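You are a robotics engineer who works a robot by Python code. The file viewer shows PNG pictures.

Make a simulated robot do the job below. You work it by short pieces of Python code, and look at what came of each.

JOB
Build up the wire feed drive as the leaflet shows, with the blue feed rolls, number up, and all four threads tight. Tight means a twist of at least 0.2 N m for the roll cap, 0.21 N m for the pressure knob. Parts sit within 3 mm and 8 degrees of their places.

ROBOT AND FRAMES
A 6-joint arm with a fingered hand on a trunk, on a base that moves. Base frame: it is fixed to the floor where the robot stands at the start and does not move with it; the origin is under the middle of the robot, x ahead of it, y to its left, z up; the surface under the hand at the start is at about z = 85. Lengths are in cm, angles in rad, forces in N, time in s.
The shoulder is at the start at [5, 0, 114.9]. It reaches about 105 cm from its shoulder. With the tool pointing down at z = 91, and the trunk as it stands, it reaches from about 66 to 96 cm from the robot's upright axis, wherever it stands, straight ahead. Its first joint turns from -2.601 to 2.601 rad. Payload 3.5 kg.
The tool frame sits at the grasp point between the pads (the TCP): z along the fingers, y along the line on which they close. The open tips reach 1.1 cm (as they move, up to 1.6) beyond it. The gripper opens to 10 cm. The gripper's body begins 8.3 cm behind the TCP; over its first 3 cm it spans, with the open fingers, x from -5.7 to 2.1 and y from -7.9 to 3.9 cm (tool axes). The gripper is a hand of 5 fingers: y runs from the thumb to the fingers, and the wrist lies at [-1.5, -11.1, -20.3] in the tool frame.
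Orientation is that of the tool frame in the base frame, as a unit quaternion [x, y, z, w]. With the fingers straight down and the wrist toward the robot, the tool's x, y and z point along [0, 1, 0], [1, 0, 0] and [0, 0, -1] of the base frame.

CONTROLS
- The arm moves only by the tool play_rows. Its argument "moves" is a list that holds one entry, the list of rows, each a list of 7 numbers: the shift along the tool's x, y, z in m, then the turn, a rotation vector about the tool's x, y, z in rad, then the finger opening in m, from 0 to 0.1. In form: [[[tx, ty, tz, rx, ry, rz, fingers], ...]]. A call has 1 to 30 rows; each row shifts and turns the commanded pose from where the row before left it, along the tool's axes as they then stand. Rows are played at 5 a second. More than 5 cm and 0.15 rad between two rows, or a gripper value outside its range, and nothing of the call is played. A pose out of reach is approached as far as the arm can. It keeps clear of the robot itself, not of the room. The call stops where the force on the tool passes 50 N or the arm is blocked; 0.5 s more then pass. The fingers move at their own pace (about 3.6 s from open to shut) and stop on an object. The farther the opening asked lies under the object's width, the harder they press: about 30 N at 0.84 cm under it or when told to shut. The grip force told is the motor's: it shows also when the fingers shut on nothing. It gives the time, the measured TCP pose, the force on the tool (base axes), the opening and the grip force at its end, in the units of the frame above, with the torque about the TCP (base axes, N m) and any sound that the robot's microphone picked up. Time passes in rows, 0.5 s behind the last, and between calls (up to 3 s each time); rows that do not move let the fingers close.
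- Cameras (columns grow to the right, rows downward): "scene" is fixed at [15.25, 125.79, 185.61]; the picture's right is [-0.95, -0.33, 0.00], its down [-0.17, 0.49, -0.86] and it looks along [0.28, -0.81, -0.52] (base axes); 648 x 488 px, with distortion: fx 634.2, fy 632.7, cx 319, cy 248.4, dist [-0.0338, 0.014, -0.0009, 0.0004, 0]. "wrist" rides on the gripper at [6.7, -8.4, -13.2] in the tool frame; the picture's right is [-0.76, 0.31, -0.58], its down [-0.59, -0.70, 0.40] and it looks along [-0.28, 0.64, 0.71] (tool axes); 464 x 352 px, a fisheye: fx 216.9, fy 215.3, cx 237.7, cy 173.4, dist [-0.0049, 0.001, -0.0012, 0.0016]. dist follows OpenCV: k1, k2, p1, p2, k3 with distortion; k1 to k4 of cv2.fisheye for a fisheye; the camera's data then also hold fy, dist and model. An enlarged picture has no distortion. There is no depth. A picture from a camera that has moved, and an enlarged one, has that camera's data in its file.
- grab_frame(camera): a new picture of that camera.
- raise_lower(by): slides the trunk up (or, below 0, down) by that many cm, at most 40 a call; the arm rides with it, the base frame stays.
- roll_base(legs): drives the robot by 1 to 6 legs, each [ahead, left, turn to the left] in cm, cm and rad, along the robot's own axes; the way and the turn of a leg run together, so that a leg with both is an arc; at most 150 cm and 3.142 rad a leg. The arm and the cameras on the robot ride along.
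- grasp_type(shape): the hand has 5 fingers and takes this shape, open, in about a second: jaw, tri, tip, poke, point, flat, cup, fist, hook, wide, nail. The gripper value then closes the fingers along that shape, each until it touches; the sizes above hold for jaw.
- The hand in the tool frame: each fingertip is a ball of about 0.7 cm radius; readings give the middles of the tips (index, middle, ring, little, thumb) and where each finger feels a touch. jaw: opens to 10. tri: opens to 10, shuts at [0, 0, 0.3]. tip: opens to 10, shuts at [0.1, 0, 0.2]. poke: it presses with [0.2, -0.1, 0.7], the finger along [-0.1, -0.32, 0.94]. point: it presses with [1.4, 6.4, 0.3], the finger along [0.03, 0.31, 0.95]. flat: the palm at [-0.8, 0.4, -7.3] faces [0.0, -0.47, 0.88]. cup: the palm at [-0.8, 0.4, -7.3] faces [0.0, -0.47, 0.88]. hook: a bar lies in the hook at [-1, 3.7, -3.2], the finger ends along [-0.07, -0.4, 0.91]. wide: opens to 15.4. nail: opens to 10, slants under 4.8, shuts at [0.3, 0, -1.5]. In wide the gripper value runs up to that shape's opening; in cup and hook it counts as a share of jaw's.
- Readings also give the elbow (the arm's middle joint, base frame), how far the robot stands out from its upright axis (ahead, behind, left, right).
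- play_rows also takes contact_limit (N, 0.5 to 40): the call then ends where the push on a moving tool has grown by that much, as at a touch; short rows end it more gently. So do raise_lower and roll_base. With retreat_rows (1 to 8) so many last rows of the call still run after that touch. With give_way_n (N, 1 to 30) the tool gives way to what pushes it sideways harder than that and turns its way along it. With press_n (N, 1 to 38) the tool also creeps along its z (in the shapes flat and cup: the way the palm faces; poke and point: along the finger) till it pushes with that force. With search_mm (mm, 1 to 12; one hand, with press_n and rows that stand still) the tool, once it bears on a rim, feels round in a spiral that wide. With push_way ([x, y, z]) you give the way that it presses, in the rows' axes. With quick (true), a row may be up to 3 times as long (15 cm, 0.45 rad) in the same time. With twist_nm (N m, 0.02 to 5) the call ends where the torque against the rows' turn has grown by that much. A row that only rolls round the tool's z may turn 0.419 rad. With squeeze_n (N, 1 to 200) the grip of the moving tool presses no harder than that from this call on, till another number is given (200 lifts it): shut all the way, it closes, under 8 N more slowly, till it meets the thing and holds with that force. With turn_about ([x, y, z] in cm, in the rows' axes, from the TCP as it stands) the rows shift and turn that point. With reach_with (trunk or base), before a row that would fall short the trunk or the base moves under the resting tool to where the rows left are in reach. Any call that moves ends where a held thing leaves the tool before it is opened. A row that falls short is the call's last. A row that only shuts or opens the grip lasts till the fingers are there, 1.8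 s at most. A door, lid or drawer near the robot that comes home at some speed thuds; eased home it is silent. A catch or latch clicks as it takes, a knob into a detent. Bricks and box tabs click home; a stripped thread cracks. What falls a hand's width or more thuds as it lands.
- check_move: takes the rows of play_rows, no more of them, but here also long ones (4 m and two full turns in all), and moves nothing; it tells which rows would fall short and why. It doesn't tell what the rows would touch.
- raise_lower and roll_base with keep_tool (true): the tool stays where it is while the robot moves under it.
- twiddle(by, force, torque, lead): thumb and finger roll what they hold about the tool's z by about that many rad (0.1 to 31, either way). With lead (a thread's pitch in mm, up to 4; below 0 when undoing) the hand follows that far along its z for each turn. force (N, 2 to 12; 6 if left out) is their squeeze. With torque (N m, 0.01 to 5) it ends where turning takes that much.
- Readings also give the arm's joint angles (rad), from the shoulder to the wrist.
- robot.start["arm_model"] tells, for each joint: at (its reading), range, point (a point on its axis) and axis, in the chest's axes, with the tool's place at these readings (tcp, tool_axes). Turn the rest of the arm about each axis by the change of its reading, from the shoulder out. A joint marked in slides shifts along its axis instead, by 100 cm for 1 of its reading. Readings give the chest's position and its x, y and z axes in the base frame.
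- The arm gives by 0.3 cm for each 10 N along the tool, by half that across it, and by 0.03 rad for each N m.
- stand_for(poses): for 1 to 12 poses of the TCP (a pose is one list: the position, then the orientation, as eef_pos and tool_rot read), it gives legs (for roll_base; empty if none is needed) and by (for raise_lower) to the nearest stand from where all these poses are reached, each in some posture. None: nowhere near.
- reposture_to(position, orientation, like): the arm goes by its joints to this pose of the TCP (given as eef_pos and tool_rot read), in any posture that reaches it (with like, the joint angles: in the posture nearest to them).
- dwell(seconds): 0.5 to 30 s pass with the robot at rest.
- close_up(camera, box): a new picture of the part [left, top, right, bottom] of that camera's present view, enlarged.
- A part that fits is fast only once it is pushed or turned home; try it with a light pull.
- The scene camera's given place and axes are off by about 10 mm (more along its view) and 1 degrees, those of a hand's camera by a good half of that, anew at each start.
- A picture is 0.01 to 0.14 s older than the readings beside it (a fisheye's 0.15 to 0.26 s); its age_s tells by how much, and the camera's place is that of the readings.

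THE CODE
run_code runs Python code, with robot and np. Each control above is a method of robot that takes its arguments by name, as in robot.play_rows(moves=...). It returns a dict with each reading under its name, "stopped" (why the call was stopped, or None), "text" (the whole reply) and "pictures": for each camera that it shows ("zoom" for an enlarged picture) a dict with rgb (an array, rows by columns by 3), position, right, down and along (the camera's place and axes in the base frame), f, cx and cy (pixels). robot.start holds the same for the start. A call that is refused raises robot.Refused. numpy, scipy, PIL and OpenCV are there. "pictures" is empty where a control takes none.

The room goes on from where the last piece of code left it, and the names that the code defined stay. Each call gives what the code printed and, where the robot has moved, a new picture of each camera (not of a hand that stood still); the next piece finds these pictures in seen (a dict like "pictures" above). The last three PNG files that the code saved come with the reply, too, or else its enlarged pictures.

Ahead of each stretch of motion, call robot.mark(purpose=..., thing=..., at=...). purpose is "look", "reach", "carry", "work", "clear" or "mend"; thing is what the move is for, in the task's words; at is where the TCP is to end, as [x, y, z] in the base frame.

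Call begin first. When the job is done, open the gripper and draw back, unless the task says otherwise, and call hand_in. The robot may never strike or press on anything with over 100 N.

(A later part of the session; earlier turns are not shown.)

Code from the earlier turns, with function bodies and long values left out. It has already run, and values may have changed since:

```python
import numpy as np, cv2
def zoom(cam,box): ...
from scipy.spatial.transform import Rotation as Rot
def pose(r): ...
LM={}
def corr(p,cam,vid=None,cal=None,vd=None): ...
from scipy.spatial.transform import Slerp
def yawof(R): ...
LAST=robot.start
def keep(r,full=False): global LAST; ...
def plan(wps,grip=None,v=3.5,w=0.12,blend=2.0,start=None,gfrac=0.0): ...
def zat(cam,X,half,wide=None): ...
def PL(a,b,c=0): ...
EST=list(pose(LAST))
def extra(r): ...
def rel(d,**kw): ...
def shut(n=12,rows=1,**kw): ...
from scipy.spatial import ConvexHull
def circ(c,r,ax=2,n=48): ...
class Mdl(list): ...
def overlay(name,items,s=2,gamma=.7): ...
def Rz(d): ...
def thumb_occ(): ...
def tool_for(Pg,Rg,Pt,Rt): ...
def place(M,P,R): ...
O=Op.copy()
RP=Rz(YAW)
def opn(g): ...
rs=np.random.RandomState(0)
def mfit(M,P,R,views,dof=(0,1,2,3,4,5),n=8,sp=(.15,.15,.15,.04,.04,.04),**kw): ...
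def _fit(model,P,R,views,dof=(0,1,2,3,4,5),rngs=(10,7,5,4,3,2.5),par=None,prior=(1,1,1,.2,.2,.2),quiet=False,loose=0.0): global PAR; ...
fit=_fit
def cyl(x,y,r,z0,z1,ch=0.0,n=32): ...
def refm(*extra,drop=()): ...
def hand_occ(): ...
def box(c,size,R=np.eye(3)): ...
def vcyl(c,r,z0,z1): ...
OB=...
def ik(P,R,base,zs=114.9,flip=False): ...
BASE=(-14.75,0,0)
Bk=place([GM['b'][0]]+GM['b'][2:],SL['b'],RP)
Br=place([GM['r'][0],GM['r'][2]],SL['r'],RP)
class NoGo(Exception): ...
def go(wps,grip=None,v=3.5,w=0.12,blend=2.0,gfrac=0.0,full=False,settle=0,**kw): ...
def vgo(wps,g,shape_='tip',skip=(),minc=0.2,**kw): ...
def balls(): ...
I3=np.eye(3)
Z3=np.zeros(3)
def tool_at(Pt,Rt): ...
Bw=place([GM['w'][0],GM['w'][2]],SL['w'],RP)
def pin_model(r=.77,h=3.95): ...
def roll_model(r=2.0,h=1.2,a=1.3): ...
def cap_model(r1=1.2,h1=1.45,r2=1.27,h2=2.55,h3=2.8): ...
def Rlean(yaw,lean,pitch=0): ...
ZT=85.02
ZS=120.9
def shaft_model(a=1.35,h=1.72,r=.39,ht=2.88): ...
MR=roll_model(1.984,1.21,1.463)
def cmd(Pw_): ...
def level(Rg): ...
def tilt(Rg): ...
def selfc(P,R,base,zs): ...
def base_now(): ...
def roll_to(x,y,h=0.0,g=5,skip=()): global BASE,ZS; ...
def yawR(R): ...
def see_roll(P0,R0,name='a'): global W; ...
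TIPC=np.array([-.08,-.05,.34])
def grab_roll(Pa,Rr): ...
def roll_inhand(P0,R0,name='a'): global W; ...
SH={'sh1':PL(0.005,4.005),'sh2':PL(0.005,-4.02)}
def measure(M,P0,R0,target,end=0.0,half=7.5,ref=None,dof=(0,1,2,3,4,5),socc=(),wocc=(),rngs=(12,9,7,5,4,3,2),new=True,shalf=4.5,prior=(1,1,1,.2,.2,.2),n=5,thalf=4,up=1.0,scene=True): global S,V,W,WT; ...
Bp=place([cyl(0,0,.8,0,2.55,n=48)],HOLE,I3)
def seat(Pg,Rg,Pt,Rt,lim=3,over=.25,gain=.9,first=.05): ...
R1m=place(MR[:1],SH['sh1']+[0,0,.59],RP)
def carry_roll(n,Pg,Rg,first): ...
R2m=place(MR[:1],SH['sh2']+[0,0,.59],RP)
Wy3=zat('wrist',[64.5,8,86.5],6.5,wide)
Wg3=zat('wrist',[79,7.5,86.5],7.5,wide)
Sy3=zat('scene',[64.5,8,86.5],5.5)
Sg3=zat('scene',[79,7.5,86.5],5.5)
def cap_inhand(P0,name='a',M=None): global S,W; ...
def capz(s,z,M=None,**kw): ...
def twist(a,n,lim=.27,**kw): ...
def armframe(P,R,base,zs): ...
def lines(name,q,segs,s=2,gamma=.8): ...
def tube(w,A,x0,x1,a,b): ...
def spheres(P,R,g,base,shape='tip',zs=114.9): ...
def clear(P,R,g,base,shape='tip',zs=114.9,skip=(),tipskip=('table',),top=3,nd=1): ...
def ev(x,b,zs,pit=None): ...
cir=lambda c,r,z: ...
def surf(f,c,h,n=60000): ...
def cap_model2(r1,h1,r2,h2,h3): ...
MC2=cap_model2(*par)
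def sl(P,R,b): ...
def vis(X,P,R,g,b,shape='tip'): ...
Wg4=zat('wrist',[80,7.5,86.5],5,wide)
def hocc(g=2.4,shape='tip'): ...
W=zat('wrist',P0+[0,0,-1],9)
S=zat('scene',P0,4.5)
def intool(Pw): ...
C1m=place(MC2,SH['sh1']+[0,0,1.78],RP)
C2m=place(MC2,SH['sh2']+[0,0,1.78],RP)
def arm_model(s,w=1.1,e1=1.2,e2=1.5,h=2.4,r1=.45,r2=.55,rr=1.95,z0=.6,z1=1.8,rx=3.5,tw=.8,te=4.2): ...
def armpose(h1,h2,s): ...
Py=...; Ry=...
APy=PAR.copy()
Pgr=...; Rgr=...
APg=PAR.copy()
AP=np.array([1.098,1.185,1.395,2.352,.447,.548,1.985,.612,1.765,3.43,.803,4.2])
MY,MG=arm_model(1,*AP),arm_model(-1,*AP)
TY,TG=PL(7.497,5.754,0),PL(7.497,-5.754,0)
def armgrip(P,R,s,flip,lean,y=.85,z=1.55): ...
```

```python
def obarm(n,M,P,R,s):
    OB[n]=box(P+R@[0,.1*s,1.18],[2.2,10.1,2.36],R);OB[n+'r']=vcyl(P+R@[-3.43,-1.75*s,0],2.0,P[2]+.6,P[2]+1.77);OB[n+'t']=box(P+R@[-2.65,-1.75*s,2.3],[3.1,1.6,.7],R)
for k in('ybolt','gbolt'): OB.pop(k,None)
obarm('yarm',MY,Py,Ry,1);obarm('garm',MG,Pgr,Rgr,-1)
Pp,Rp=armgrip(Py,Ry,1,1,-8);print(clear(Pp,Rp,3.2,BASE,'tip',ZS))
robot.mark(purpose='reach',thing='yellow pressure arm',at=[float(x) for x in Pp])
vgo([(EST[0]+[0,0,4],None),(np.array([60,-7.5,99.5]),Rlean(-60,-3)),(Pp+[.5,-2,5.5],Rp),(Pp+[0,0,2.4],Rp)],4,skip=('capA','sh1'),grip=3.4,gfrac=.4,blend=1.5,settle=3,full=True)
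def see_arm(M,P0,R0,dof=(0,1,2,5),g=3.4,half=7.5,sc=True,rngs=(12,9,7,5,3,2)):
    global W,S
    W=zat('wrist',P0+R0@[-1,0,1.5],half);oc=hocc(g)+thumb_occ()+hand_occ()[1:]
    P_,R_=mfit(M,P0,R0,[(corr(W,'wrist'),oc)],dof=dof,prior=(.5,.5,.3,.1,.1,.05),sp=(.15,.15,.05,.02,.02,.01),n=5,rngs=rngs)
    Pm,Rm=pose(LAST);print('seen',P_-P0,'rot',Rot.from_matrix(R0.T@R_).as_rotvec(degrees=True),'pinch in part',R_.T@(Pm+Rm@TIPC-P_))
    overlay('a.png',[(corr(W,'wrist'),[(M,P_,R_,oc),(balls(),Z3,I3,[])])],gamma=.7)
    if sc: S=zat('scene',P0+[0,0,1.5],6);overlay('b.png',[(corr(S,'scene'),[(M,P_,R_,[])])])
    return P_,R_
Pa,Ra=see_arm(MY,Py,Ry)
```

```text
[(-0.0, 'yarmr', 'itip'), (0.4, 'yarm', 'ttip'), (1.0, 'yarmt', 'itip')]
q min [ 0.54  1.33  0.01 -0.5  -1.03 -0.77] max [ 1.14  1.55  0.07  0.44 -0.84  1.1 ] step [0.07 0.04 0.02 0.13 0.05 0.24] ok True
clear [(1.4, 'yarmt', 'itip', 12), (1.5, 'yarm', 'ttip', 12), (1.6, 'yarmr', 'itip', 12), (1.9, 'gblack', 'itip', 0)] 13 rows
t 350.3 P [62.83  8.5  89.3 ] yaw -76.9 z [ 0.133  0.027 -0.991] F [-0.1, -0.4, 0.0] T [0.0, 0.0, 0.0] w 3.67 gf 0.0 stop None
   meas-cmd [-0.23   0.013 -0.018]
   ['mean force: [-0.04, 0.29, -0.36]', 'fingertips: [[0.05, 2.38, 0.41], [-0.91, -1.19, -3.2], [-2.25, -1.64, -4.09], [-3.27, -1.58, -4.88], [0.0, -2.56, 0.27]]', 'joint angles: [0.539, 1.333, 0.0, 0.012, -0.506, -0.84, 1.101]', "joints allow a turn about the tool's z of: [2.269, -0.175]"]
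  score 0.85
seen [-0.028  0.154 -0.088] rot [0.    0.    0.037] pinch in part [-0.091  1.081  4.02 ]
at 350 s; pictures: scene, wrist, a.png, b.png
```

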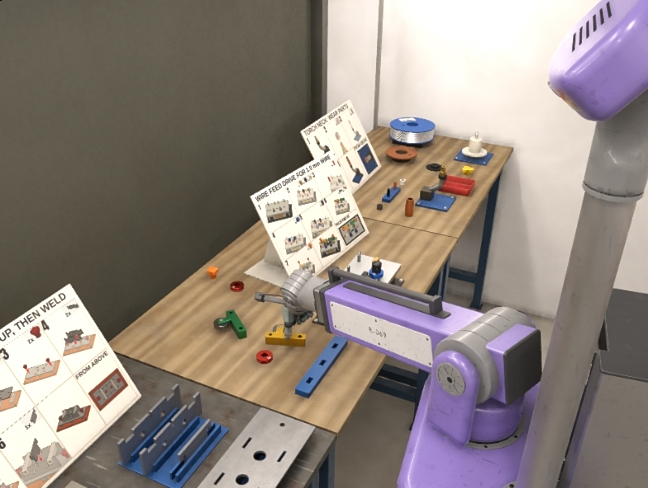

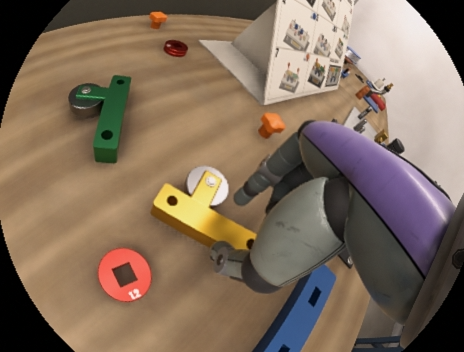

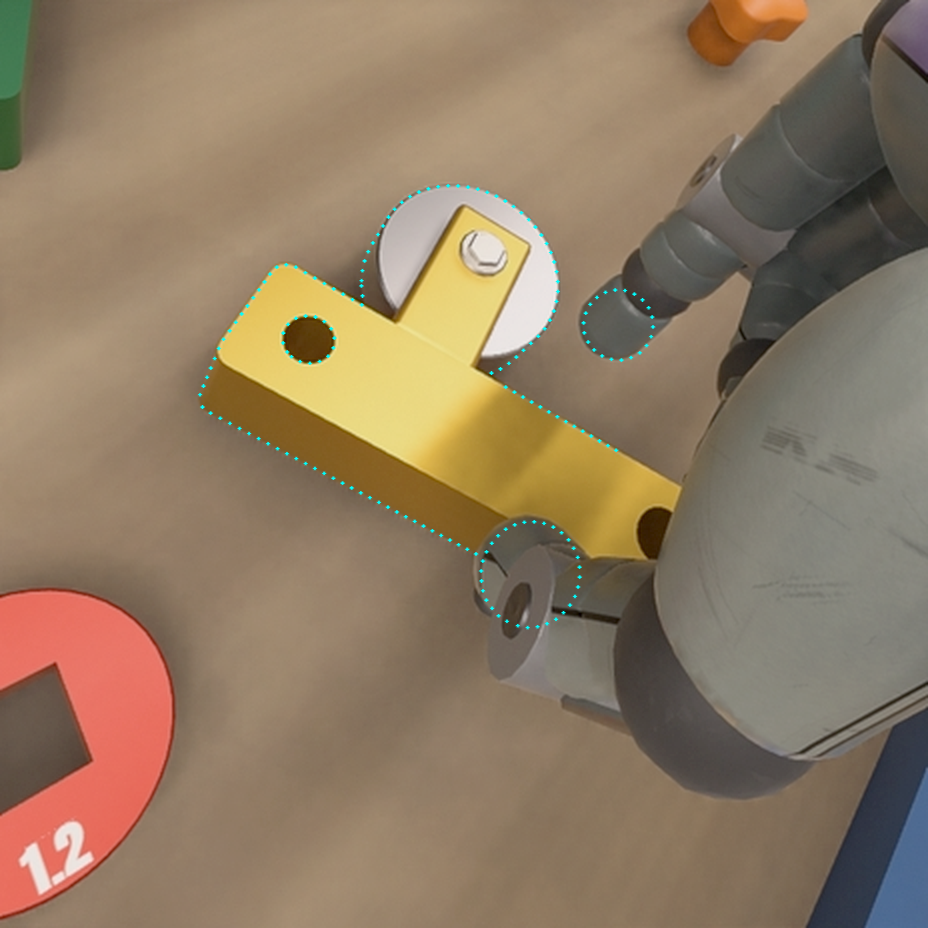

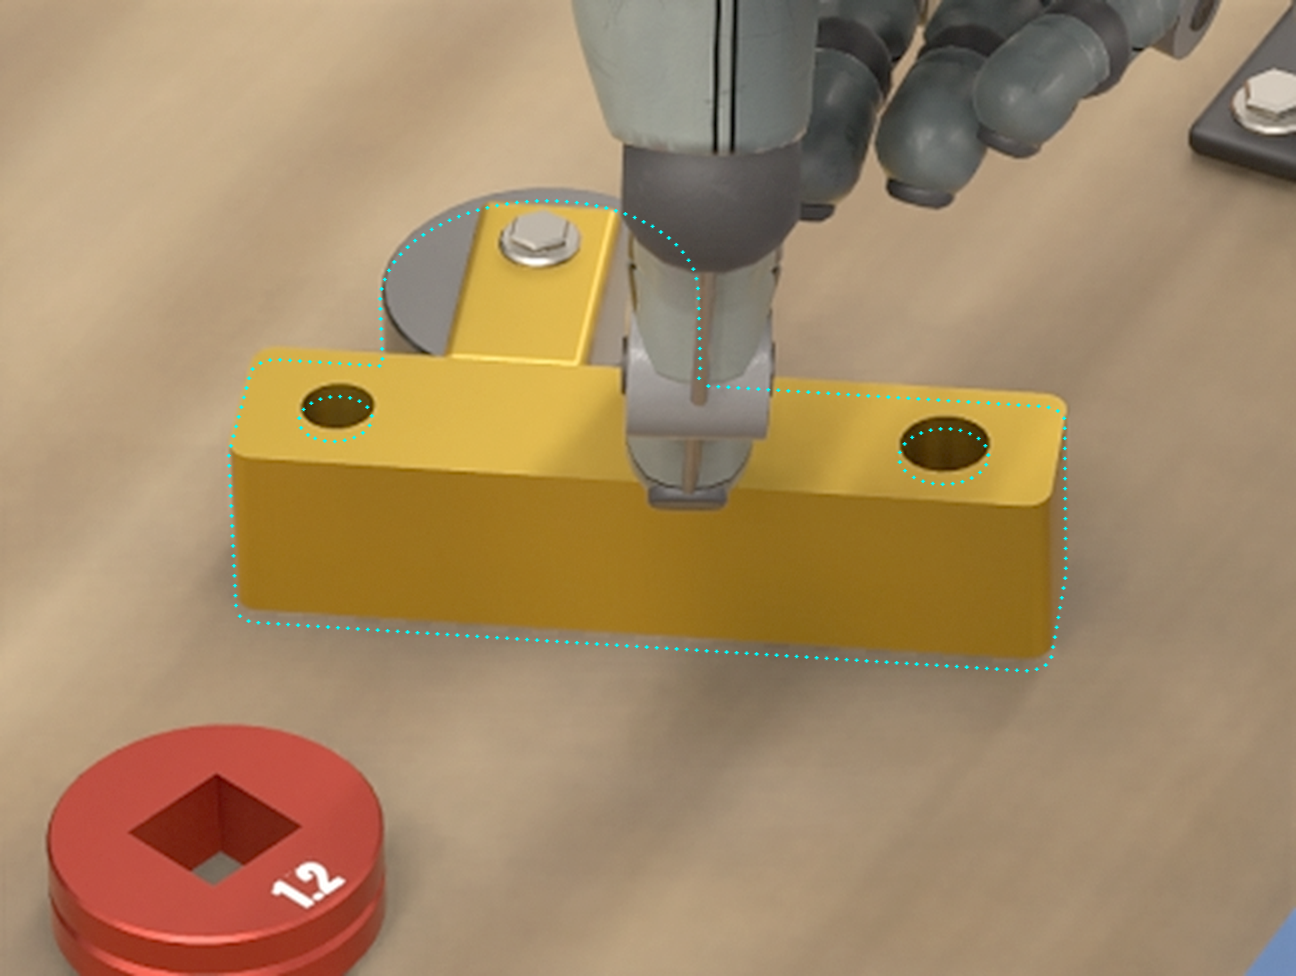

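```python
def grab_arm(M,Pa,Ra,s,y=.92,sq=15):
    Pm,Rm=pose(LAST);d=Pa+Ra@[.04,y*s,1.6]-(Pm+Rm@TIPC);P0_=EST[0].copy()
    go([(P0_+[d[0],d[1],-.8],None),(P0_+d,None)],v=.8,blend=.3,grip=3.0,k=0,settle=1,contact_limit=3,full=True)
    if LAST['stopped']: raise NoGo('touch')
    shut(sq,rows=3)
grab_arm(MY,Pa,Ra,1)
robot.mark(purpose='carry',thing='yellow pressure arm',at=[float(x) for x in armgrip(TY,RP,1,1,-8)[0]])
rel([0,0,1.0],v=.4,settle=3,full=True,k=0)
Pg,Rg=see_arm(MY,Pa+[0,0,1],Ra,dof=range(6),g=2.2)
```

```text
t 351.8 P [63.25  8.62 86.95] yaw -76.9 z [ 0.136  0.026 -0.99 ] F [-0.3, -0.3, 0.0] T [0.0, -0.03, -0.01] w 2.77 gf 0.0 stop None
   meas-cmd [ 0.134 -0.036  0.057]
   ['fingertips: [[-0.01, 2.23, 0.35], [-0.91, -1.19, -3.2], [-2.4, -1.63, -4.21], [-3.44, -1.58, -4.84], [0.02, -2.2, 0.26]]', 'touch: [[0.77, 2.45, 0.26], -, -, -, -]', 'joint angles: [0.531, 1.286, 0.0, 0.021, -0.532, -0.803, 1.143]', "joints allow a turn about the tool's z of: [2.269, -3.665]"]
t 353.6 P [63.24  8.62 86.95] yaw -76.9 z [ 0.136  0.026 -0.99 ] F [-0.1, -0.3, 0.0] T [-0.03, -0.02, -0.02] w 2.11 gf 14.8 stop None
   meas-cmd [ 0.124 -0.036  0.057]
   ['mean force: [0.01, 0.05, 0.01]', 'fingertips: [[0.04, 1.55, 0.27], [-0.86, -1.61, -4.59], [-2.27, -1.97, -5.18], [-3.13, -1.8, -6.08], [0.03, -1.52, 0.24]]', 'touch: [[0.09, 1.08, 0.26], -, -, -, [0.03, -1.12, 0.22]]', 'joint angles: [0.531, 1.286, 0.0, 0.019, -0.534, -0.803, 1.143]', "joints allow a turn about the tool's z of: [2.269, -3.665]"]
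t 355.1 P [63.16  8.56 87.98] yaw -76.8 z [ 0.133  0.028 -0.991] F [-0.2, 1.2, -2.3] T [-0.04, 0.02, -0.02] w 2.31 gf 14.7 stop None
   meas-cmd [ 0.031 -0.092  0.082]
   ['mean force: [0.4, 0.33, -2.42]', 'fingertips: [[0.04, 1.55, 0.27], [-0.83, -1.58, -4.86], [-2.33, -1.87, -5.48], [-3.21, -1.66, -6.33], [0.03, -1.52, 0.24]]', 'touch: [[0.13, 1.15, 0.35], -, -, -, [-0.01, -1.06, 0.27]]', 'joint angles: [0.532, 1.307, 0.0, 0.017, -0.52, -0.82, 1.126]', "joints allow a turn about the tool's z of: [2.269, -0.175]"]
  score 0.89
seen [-0.095 -0.154  0.07 ] rot [ 5.458 -1.512  0.799] pinch in part [0.069 0.769 1.563]
at 355 s; pictures: scene, wrist, a.png, b.png
```

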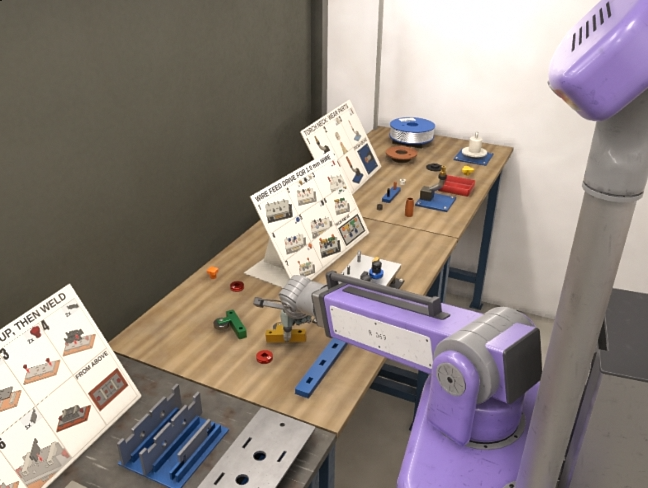

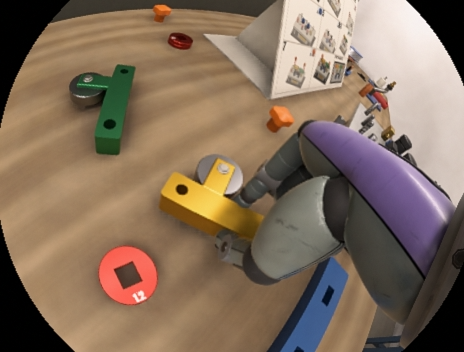

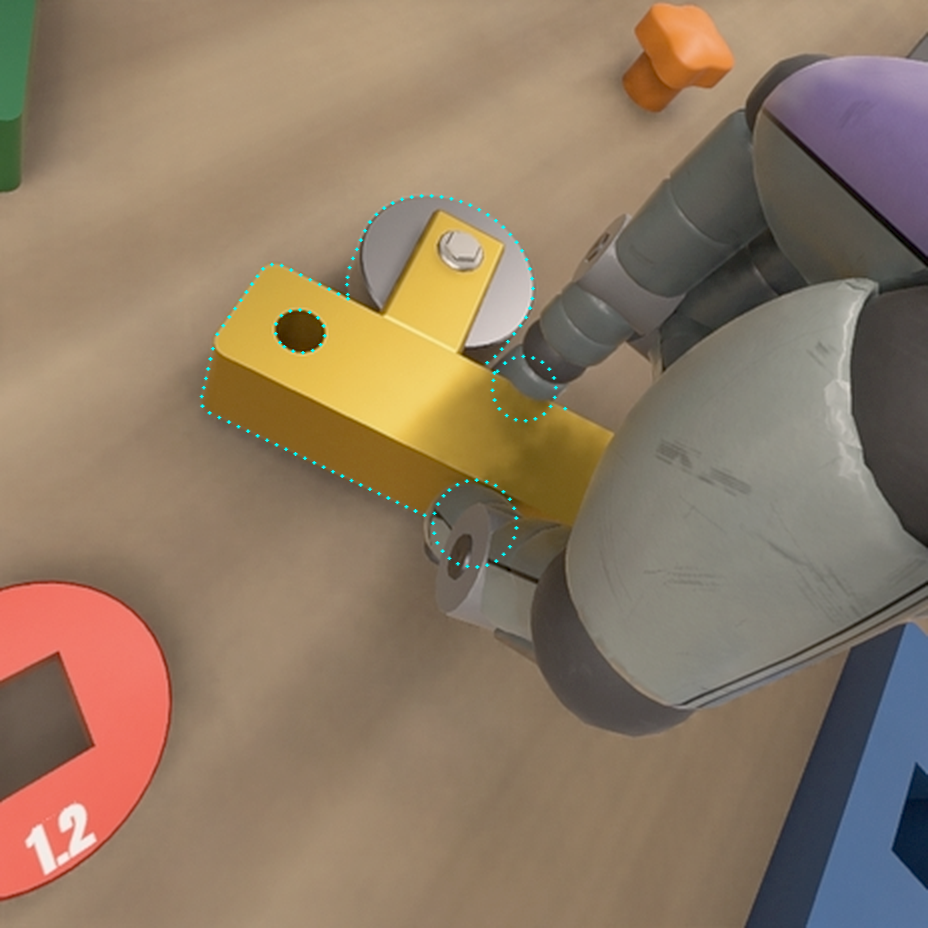

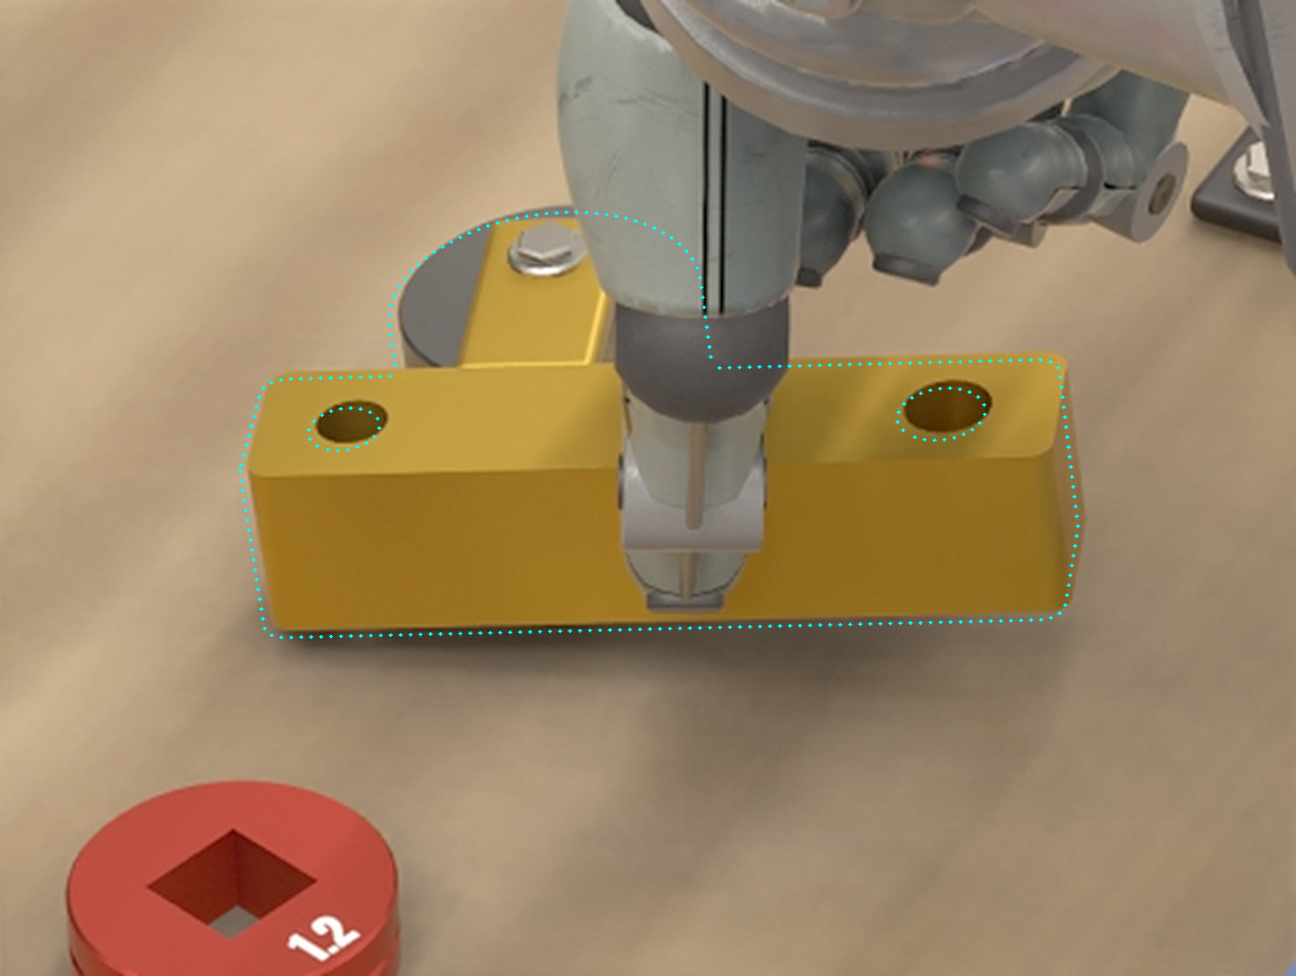

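```python
def tl(R_,R0): return Rot.from_matrix(R0.T@R_).as_rotvec(degrees=True).round(2)
Pg,Rg=see_arm(MY,Pg,Rg,dof=range(6),g=2.2,sc=False);print('>>',tl(Rg,Ra))
shut(28)
Pg,Rg=see_arm(MY,Pg,Rg,dof=range(6),g=2.2,sc=False);print('>>',tl(Rg,Ra))
r=robot.dwell(seconds=1.5);keep(r);extra(r)
Pg,Rg=see_arm(MY,Pg,Rg,dof=range(6),g=2.2);print('>>',tl(Rg,Ra))
```

```text
score 0.90
seen [ 0.003  0.002 -0.004] rot [ 0.067 -0.046 -0.061] pinch in part [0.069 0.774 1.566]
>> [ 5.53 -1.55  0.74]
t 355.8 P [63.17  8.56 87.97] yaw -76.8 z [ 0.133  0.028 -0.991] F [-1.4, -0.4, -3.1] T [0.01, 0.06, -0.02] w 1.94 gf 27.8 stop None
   meas-cmd [ 0.041 -0.092  0.072]
   ['mean force: [0.01, -0.09, -2.65]', 'fingertips: [[0.12, 1.6, 0.28], [-0.78, -1.47, -4.88], [-2.33, -1.87, -5.48], [-3.21, -1.66, -6.33], [-0.05, -1.47, 0.23]]', 'touch: [[0.14, 1.24, 0.28], -, -, -, [0.0, -0.97, 0.18]]', 'joint angles: [0.532, 1.307, 0.0, 0.017, -0.52, -0.82, 1.126]', "joints allow a turn about the tool's z of: [2.269, -0.175]"]
  score 0.90
seen [-0.006 -0.013 -0.001] rot [ 0.105 -0.442  0.423] pinch in part [0.095 0.757 1.556]
>> [ 5.63 -2.02  1.14]
t 357.3 P [63.17  8.56 87.97] yaw -76.8 z [ 0.133  0.028 -0.991] F [0.6, 0.1, -3.3] T [0.03, 0.01, -0.02] w 1.82 gf 27.5 stop None
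   ['mean force: [0.23, 0.03, -2.65]', 'fingertips: [[0.14, 1.49, 0.27], [-0.83, -1.57, -4.96], [-2.33, -1.87, -5.48], [-3.21, -1.66, -6.33], [-0.01, -1.49, 0.16]]', 'touch: [[0.09, 1.19, 0.34], -, -, -, [0.0, -1.0, 0.22]]', 'joint angles: [0.532, 1.307, 0.0, 0.017, -0.52, -0.82, 1.126]']
  score 0.92
seen [-0.005 -0.009 -0.033] rot [ 0.567 -0.278  1.516] pinch in part [0.131 0.765 1.582]
>> [ 6.17 -2.36  2.65]
at 357 s; pictures: scene, wrist, a.png, b.png
```

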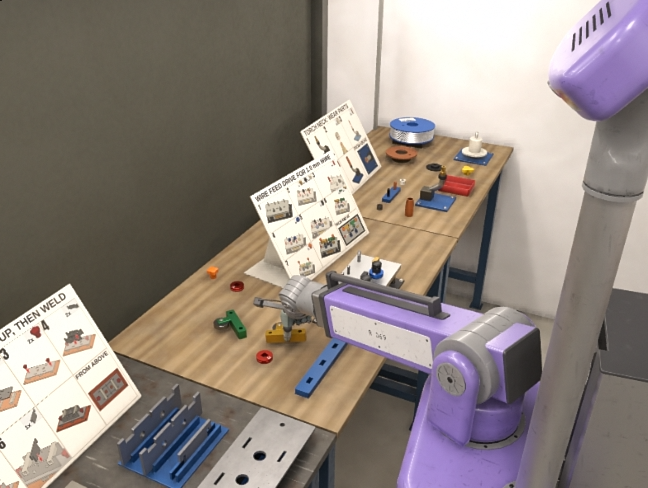

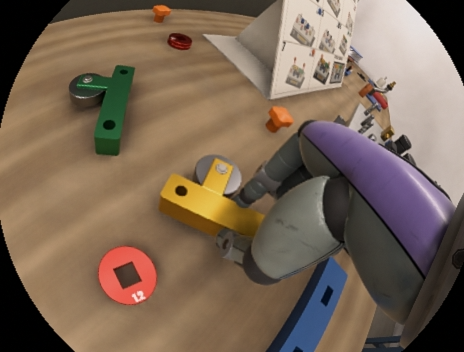

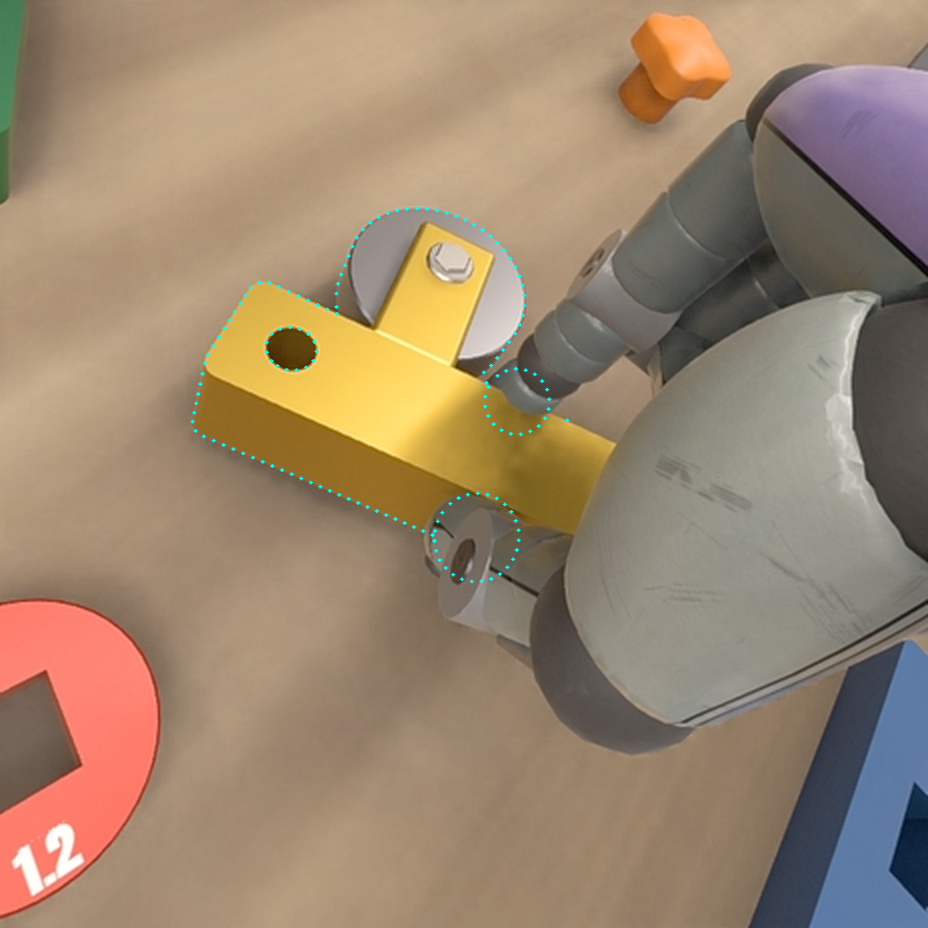

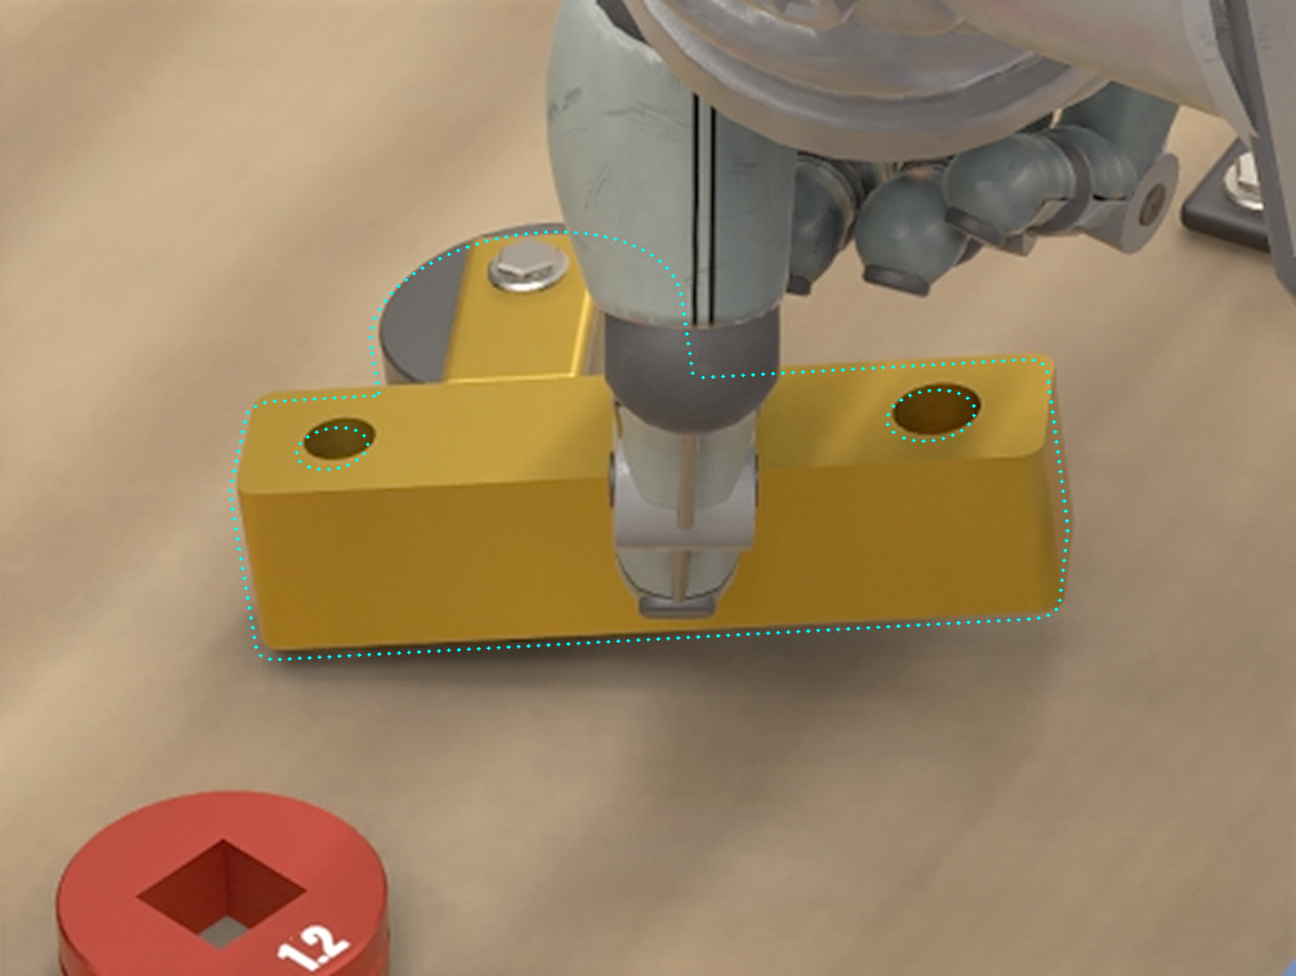

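```python
for i in range(2):
    r=robot.dwell(seconds=1.0);keep(r);extra(r)
    Pg,Rg=see_arm(MY,Pg,Rg,dof=range(6),g=2.2,sc=False);print('>>',tl(Rg,Ra))
```

```text
t 358.3 P [63.17  8.56 87.97] yaw -76.8 z [ 0.133  0.028 -0.991] F [-0.2, -0.8, -2.7] T [0.01, 0.03, 0.01] w 1.82 gf 28.3 stop None
   ['mean force: [-0.18, 0.04, -2.59]', 'fingertips: [[0.14, 1.49, 0.27], [-0.83, -1.57, -4.96], [-2.33, -1.87, -5.48], [-3.21, -1.66, -6.33], [-0.01, -1.49, 0.16]]', 'touch: [[0.07, 1.26, 0.29], -, -, -, [0.01, -1.0, 0.25]]', 'joint angles: [0.532, 1.307, 0.0, 0.017, -0.52, -0.82, 1.126]']
  score 0.92
seen [ 0.007 -0.004  0.005] rot [-0.021  0.02  -0.277] pinch in part [0.132 0.77  1.576]
>> [ 6.16 -2.33  2.38]
t 359.3 P [63.17  8.56 87.97] yaw -76.8 z [ 0.133  0.028 -0.991] F [-1.2, -1.1, -3.4] T [0.02, 0.02, -0.01] w 1.82 gf 28.0 stop None
   ['mean force: [0.1, -0.01, -2.63]', 'fingertips: [[0.14, 1.49, 0.27], [-0.83, -1.57, -4.96], [-2.33, -1.87, -5.48], [-3.21, -1.66, -6.33], [-0.01, -1.49, 0.16]]', 'touch: [[0.11, 1.19, 0.28], -, -, -, [0.04, -0.99, 0.17]]', 'joint angles: [0.532, 1.307, 0.0, 0.017, -0.52, -0.82, 1.126]']
  score 0.89
seen [0.001 0.016 0.004] rot [-0.18   0.011  0.02 ] pinch in part [0.117 0.77  1.574]
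>> [ 5.98 -2.32  2.39]
at 359 s; pictures: scene, wrist, a.png
```

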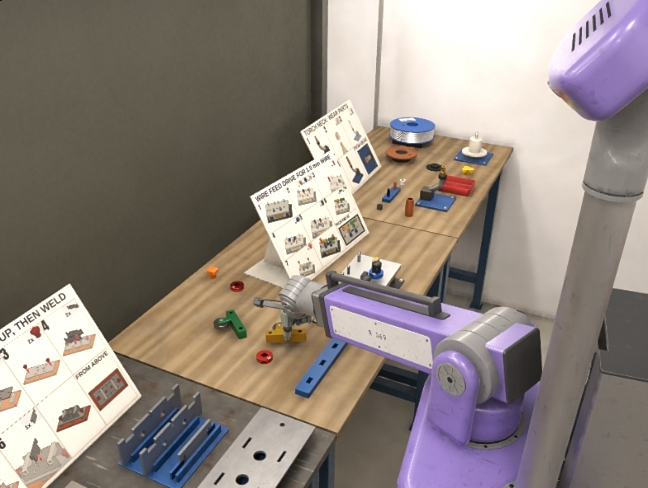

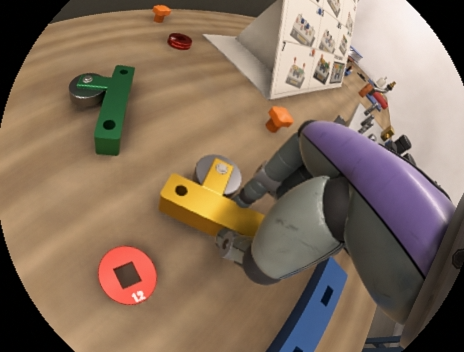

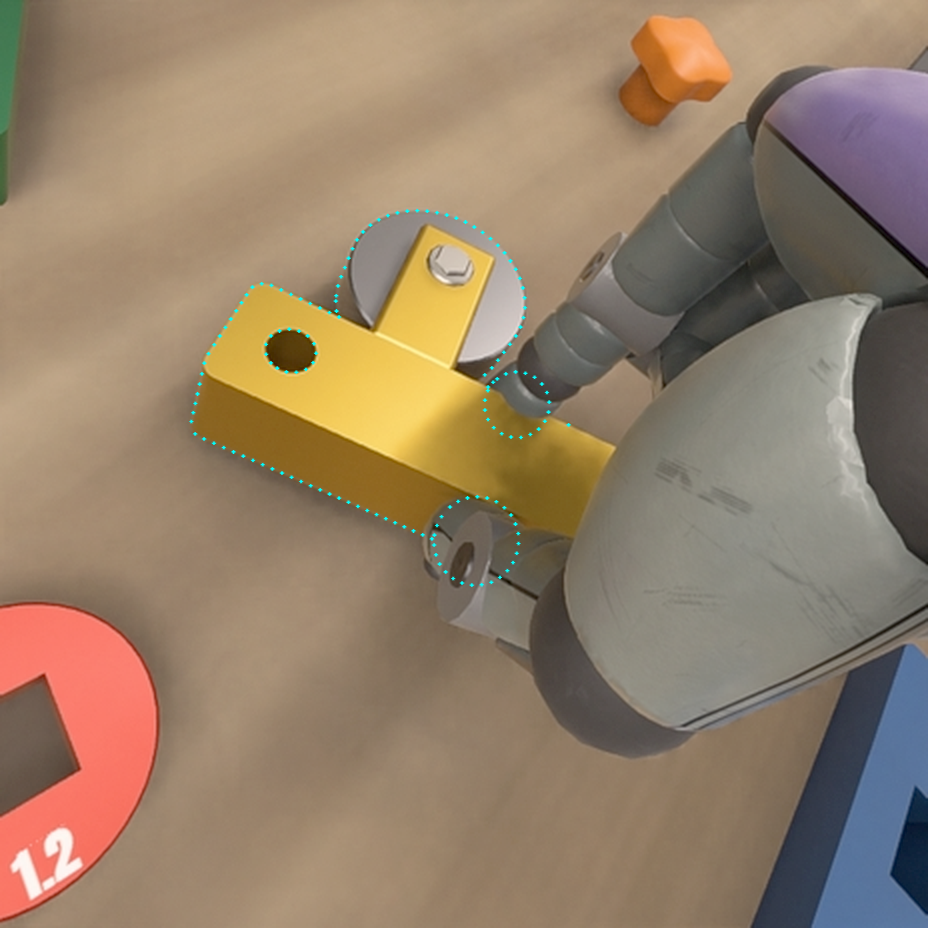

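```python
for k in('yarm','yarmr','yarmt'): OB.pop(k)
def surfpts(M):
    out=[]
    for m in M[:3]:
        h=ConvexHull(m)
        for s_ in h.simplices:
            a=m[s_];n=int(np.linalg.norm(np.cross(a[1]-a[0],a[2]-a[0]))*4)+1;out.append(rs.dirichlet([1,1,1],n)@a)
        out.append(m)
    return np.vstack(out)
def partclear(M,Pg,Rg,wps,skip=(),**kw):
    _,ps=plan(wps,None,kw.get('v',3.5),kw.get('w',.12),kw.get('blend',2.),start=tuple(EST));X=(surfpts(M)@Rg.T+Pg-EST[0])@EST[1];o={}
    for i,(p,r) in enumerate(ps):
        Y=X@r.T+p
        for n,f in OB.items():
            if n not in skip: o[n]=min(o.get(n,(9,)),(round(float(f(Y).min()),2),n,i))
    o=sorted(o.values())[:5];print('part',o);return o[0][0]
Pgc=cmd(Pg)
Ph,Rh=tool_for(Pgc,Rg,TY+[0,0,4.05],RP);print(Ph,yawof(Rh),ik(Ph,Rh,BASE,ZS)[0])
sl_=Slerp([0,1],Rot.from_matrix([EST[1],Rh]))
wp=[(np.array([64.6,6.5,93.]),sl_(.12).as_matrix()),(np.array([63.5,-1,98.6]),sl_(.5).as_matrix()),(Ph+[1.2,.3,1.5],sl_(.97).as_matrix()),(Ph+[0,0,.8],Rh),(Ph,Rh)]
kw=dict(v=1.6,w=.085,blend=1.0)
if partclear(MY,Pgc,Rg,wp,**kw)>.3:
    vgo(wp,2.2,settle=4,full=True,**kw)
    def marm(M,P0,R0,T,**k):
        P_,R_=measure(M,P0,R0,T,0,half=10,shalf=6,thalf=7,up=.5,socc=hocc(2.2),prior=(1,1,.5,.1,.1,.1),rngs=(14,10,7,5,4,3,2),**k)
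        print('holes (bottom) at -y, +y:',[(RP.T@(P_+R_@[0,y,0]-T)-[0,y,0]).round(3) for y in(-3.75,3.75)]);return P_,R_
    Pg,Rg=marm(MY,TY+[0,0,4.05],RP,TY)
```

```text
[56.523 -9.546 97.522] 170.1743012548318 [ 0.73   1.512  0.246 -0.568 -1.975  2.566]
part [(0.55, 'st1', 26), (0.73, 'capA', 26), (0.84, 'table', 0), (1.35, 'pv1', 26), (1.9, 'gblack', 26)]
q min [ 0.51  1.32  0.02 -0.72 -1.98  1.14] max [ 0.73  1.53  0.25 -0.53 -0.84  2.57] step [0.02 0.03 0.01 0.02 0.06 0.07] ok True
clear [(3.0, 'st1', 'itip', 20), (3.7, 'gwhite', 'itip', 26), (3.7, 'table', 'index', 0), (4.3, 'capA', 'itip', 26)] 27 rows
t 366.1 P [56.44 -9.7  97.61] yaw 170.1 z [-0.081 -0.23  -0.97 ] F [0.6, 0.2, -2.3] T [0.02, -0.03, 0.0] w 1.84 gf 28.4 stop None
   meas-cmd [-0.083 -0.154  0.088]
   ['mean force: [-0.12, -0.16, -2.69]', 'fingertips: [[0.14, 1.49, 0.27], [-0.83, -1.57, -4.96], [-2.33, -1.87, -5.48], [-3.21, -1.66, -6.33], [0.09, -1.49, 0.14]]', 'touch: [[0.06, 1.21, 0.28], -, -, -, [0.06, -1.04, 0.2]]', 'joint angles: [0.731, 1.511, 0.0, 0.246, -0.569, -1.976, 2.562]', "joints allow a turn about the tool's z of: [0.175, -5.061]"]
t 366.3 P [56.45 -9.71 97.61] yaw 170.1 z [-0.081 -0.23  -0.97 ] F [0.2, -0.5, -3.0] T [0.07, -0.01, 0.01] w 1.84 gf 28.5 stop None
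   meas-cmd [-0.048 -0.118  0.062]
   ['mean force: [0.55, -0.8, -2.74]', 'fingertips: [[0.14, 1.49, 0.27], [-0.83, -1.57, -4.96], [-2.33, -1.87, -5.48], [-3.21, -1.66, -6.33], [0.09, -1.49, 0.14]]', 'touch: [[0.11, 1.2, 0.34], -, -, -, [0.13, -0.96, 0.27]]', 'joint angles: [0.731, 1.513, 0.0, 0.246, -0.569, -1.976, 2.562]', "joints allow a turn about the tool's z of: [0.175, -5.061]"]
fit n 250 inl 0.98 med 0.25 bias -0.01 shift [0. 0. 0.] par []
  view shift [-0.146 -0.238 -0.032] [ 0.    -0.001  0.001]
  score 0.88
hand camera alone [-0.018 -0.219  4.275] [-0.2  0.  -3.2]
  score 0.63
offset [-0.045 -0.224  4.234] angles [-0.2  0.2 -3.3] end [-0.045 -0.224  4.234]
holes (bottom) at -y, +y: [array([-0.259, -0.218,  4.249]), array([ 0.169, -0.23 ,  4.22 ])]
at 366 s; pictures: scene, wrist, a.png, b.png
```

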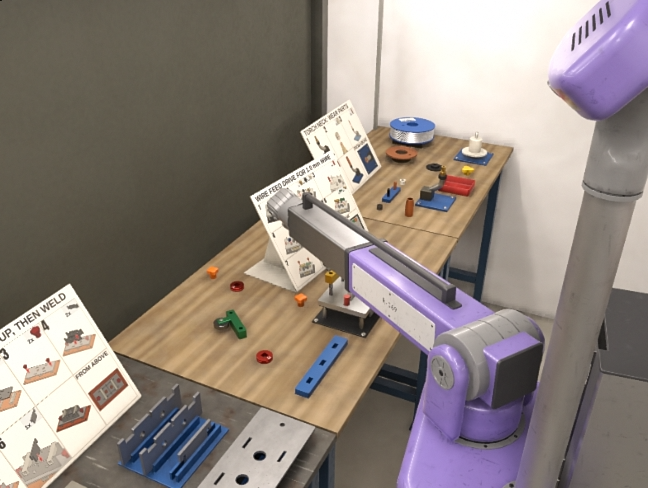

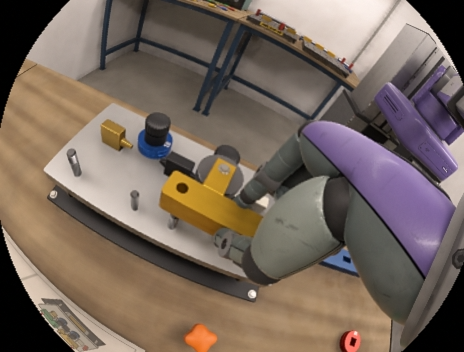

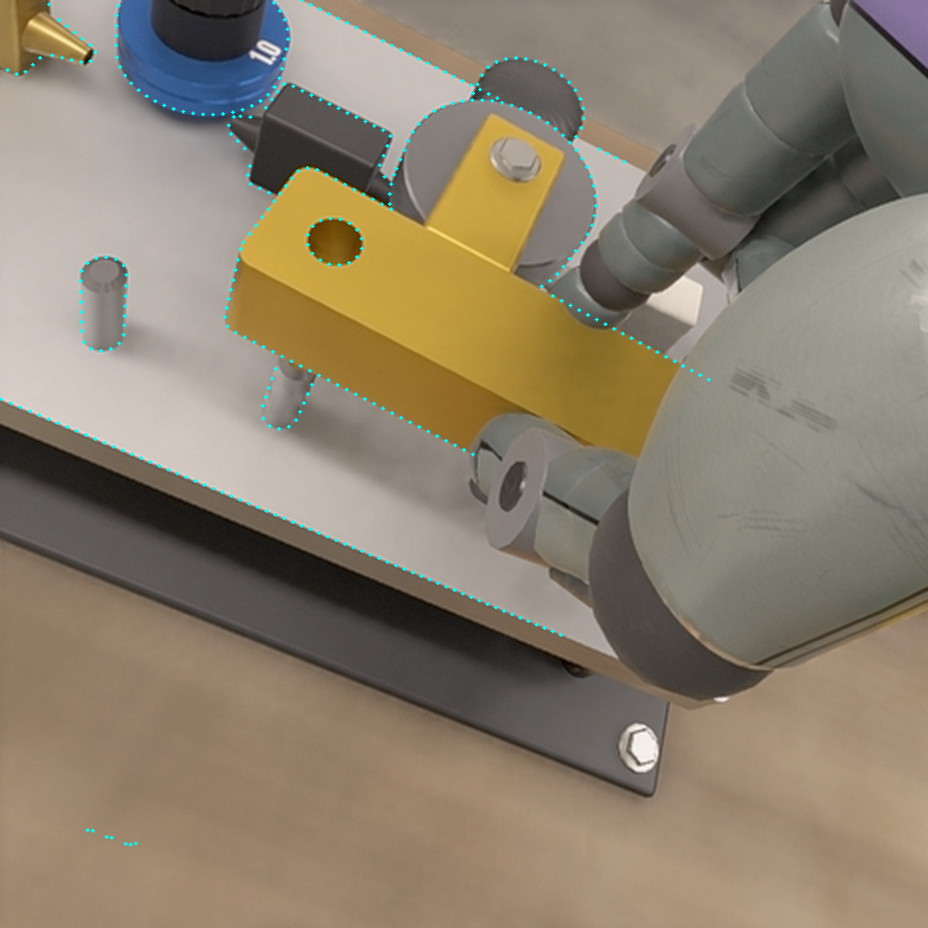

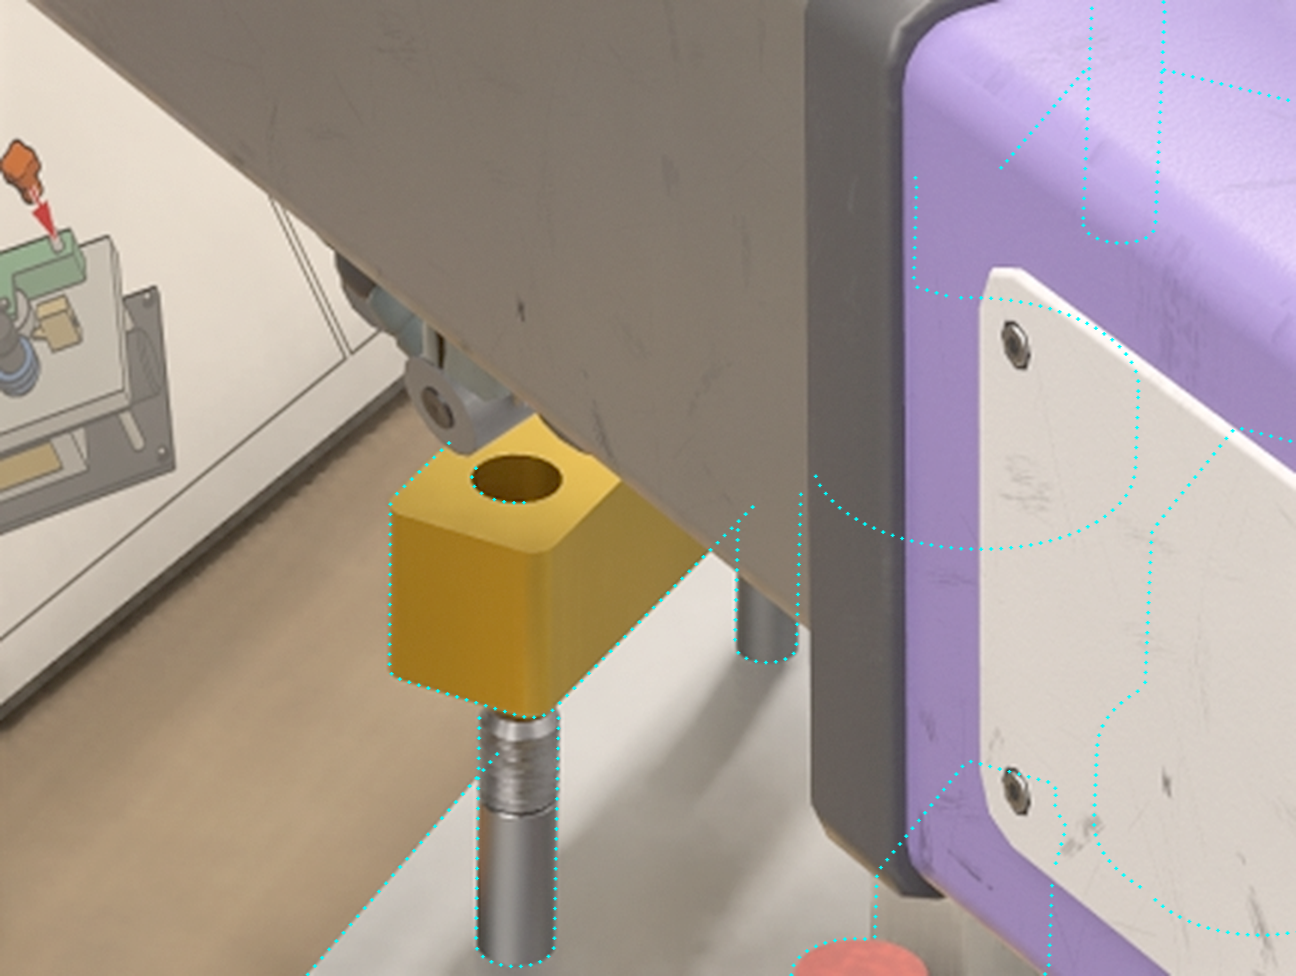

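```python
P1,R1=tool_for(Pg,Rg,TY+[0,0,3.72],RP)
go([(P1,R1)],v=.3,w=.02,k=0,settle=3,full=True)
Pg,Rg=marm(MY,TY+[0,0,3.72],RP,TY)
```

```text
t 368.0 P [56.48 -9.34 96.92] yaw 173.2 z [-0.067 -0.232 -0.97 ] F [-0.2, 0.1, -3.1] T [0.03, -0.03, 0.01] w 1.84 gf 27.9 stop None
   meas-cmd [-0.027  0.042 -0.124]
   ['mean force: [-0.05, -0.36, -2.84]', 'fingertips: [[0.14, 1.49, 0.27], [-0.83, -1.57, -4.96], [-2.33, -1.87, -5.48], [-3.21, -1.66, -6.33], [0.09, -1.49, 0.14]]', 'touch: [[0.17, 1.14, 0.24], -, -, -, [0.14, -0.91, 0.16]]', 'joint angles: [0.723, 1.503, 0.0, 0.239, -0.583, -1.944, 2.527]', "joints allow a turn about the tool's z of: [0.175, -5.236]"]
fit n 251 inl 0.96 med 0.25 bias -0.0 shift [0. 0. 0.] par []
  view shift [-0.178 -0.195 -0.027] [ 0.001 -0.     0.   ]
  score 0.85
hand camera alone [0.043 0.132 3.619] [0.1 0.  0.4]
  score 0.67
offset [0.024 0.13  3.585] angles [0.1 0.1 0.3] end [0.024 0.13  3.585]
holes (bottom) at -y, +y: [array([0.046, 0.13 , 3.582]), array([0.001, 0.13 , 3.589])]
at 368 s; pictures: scene, wrist, a.png, b.png
```

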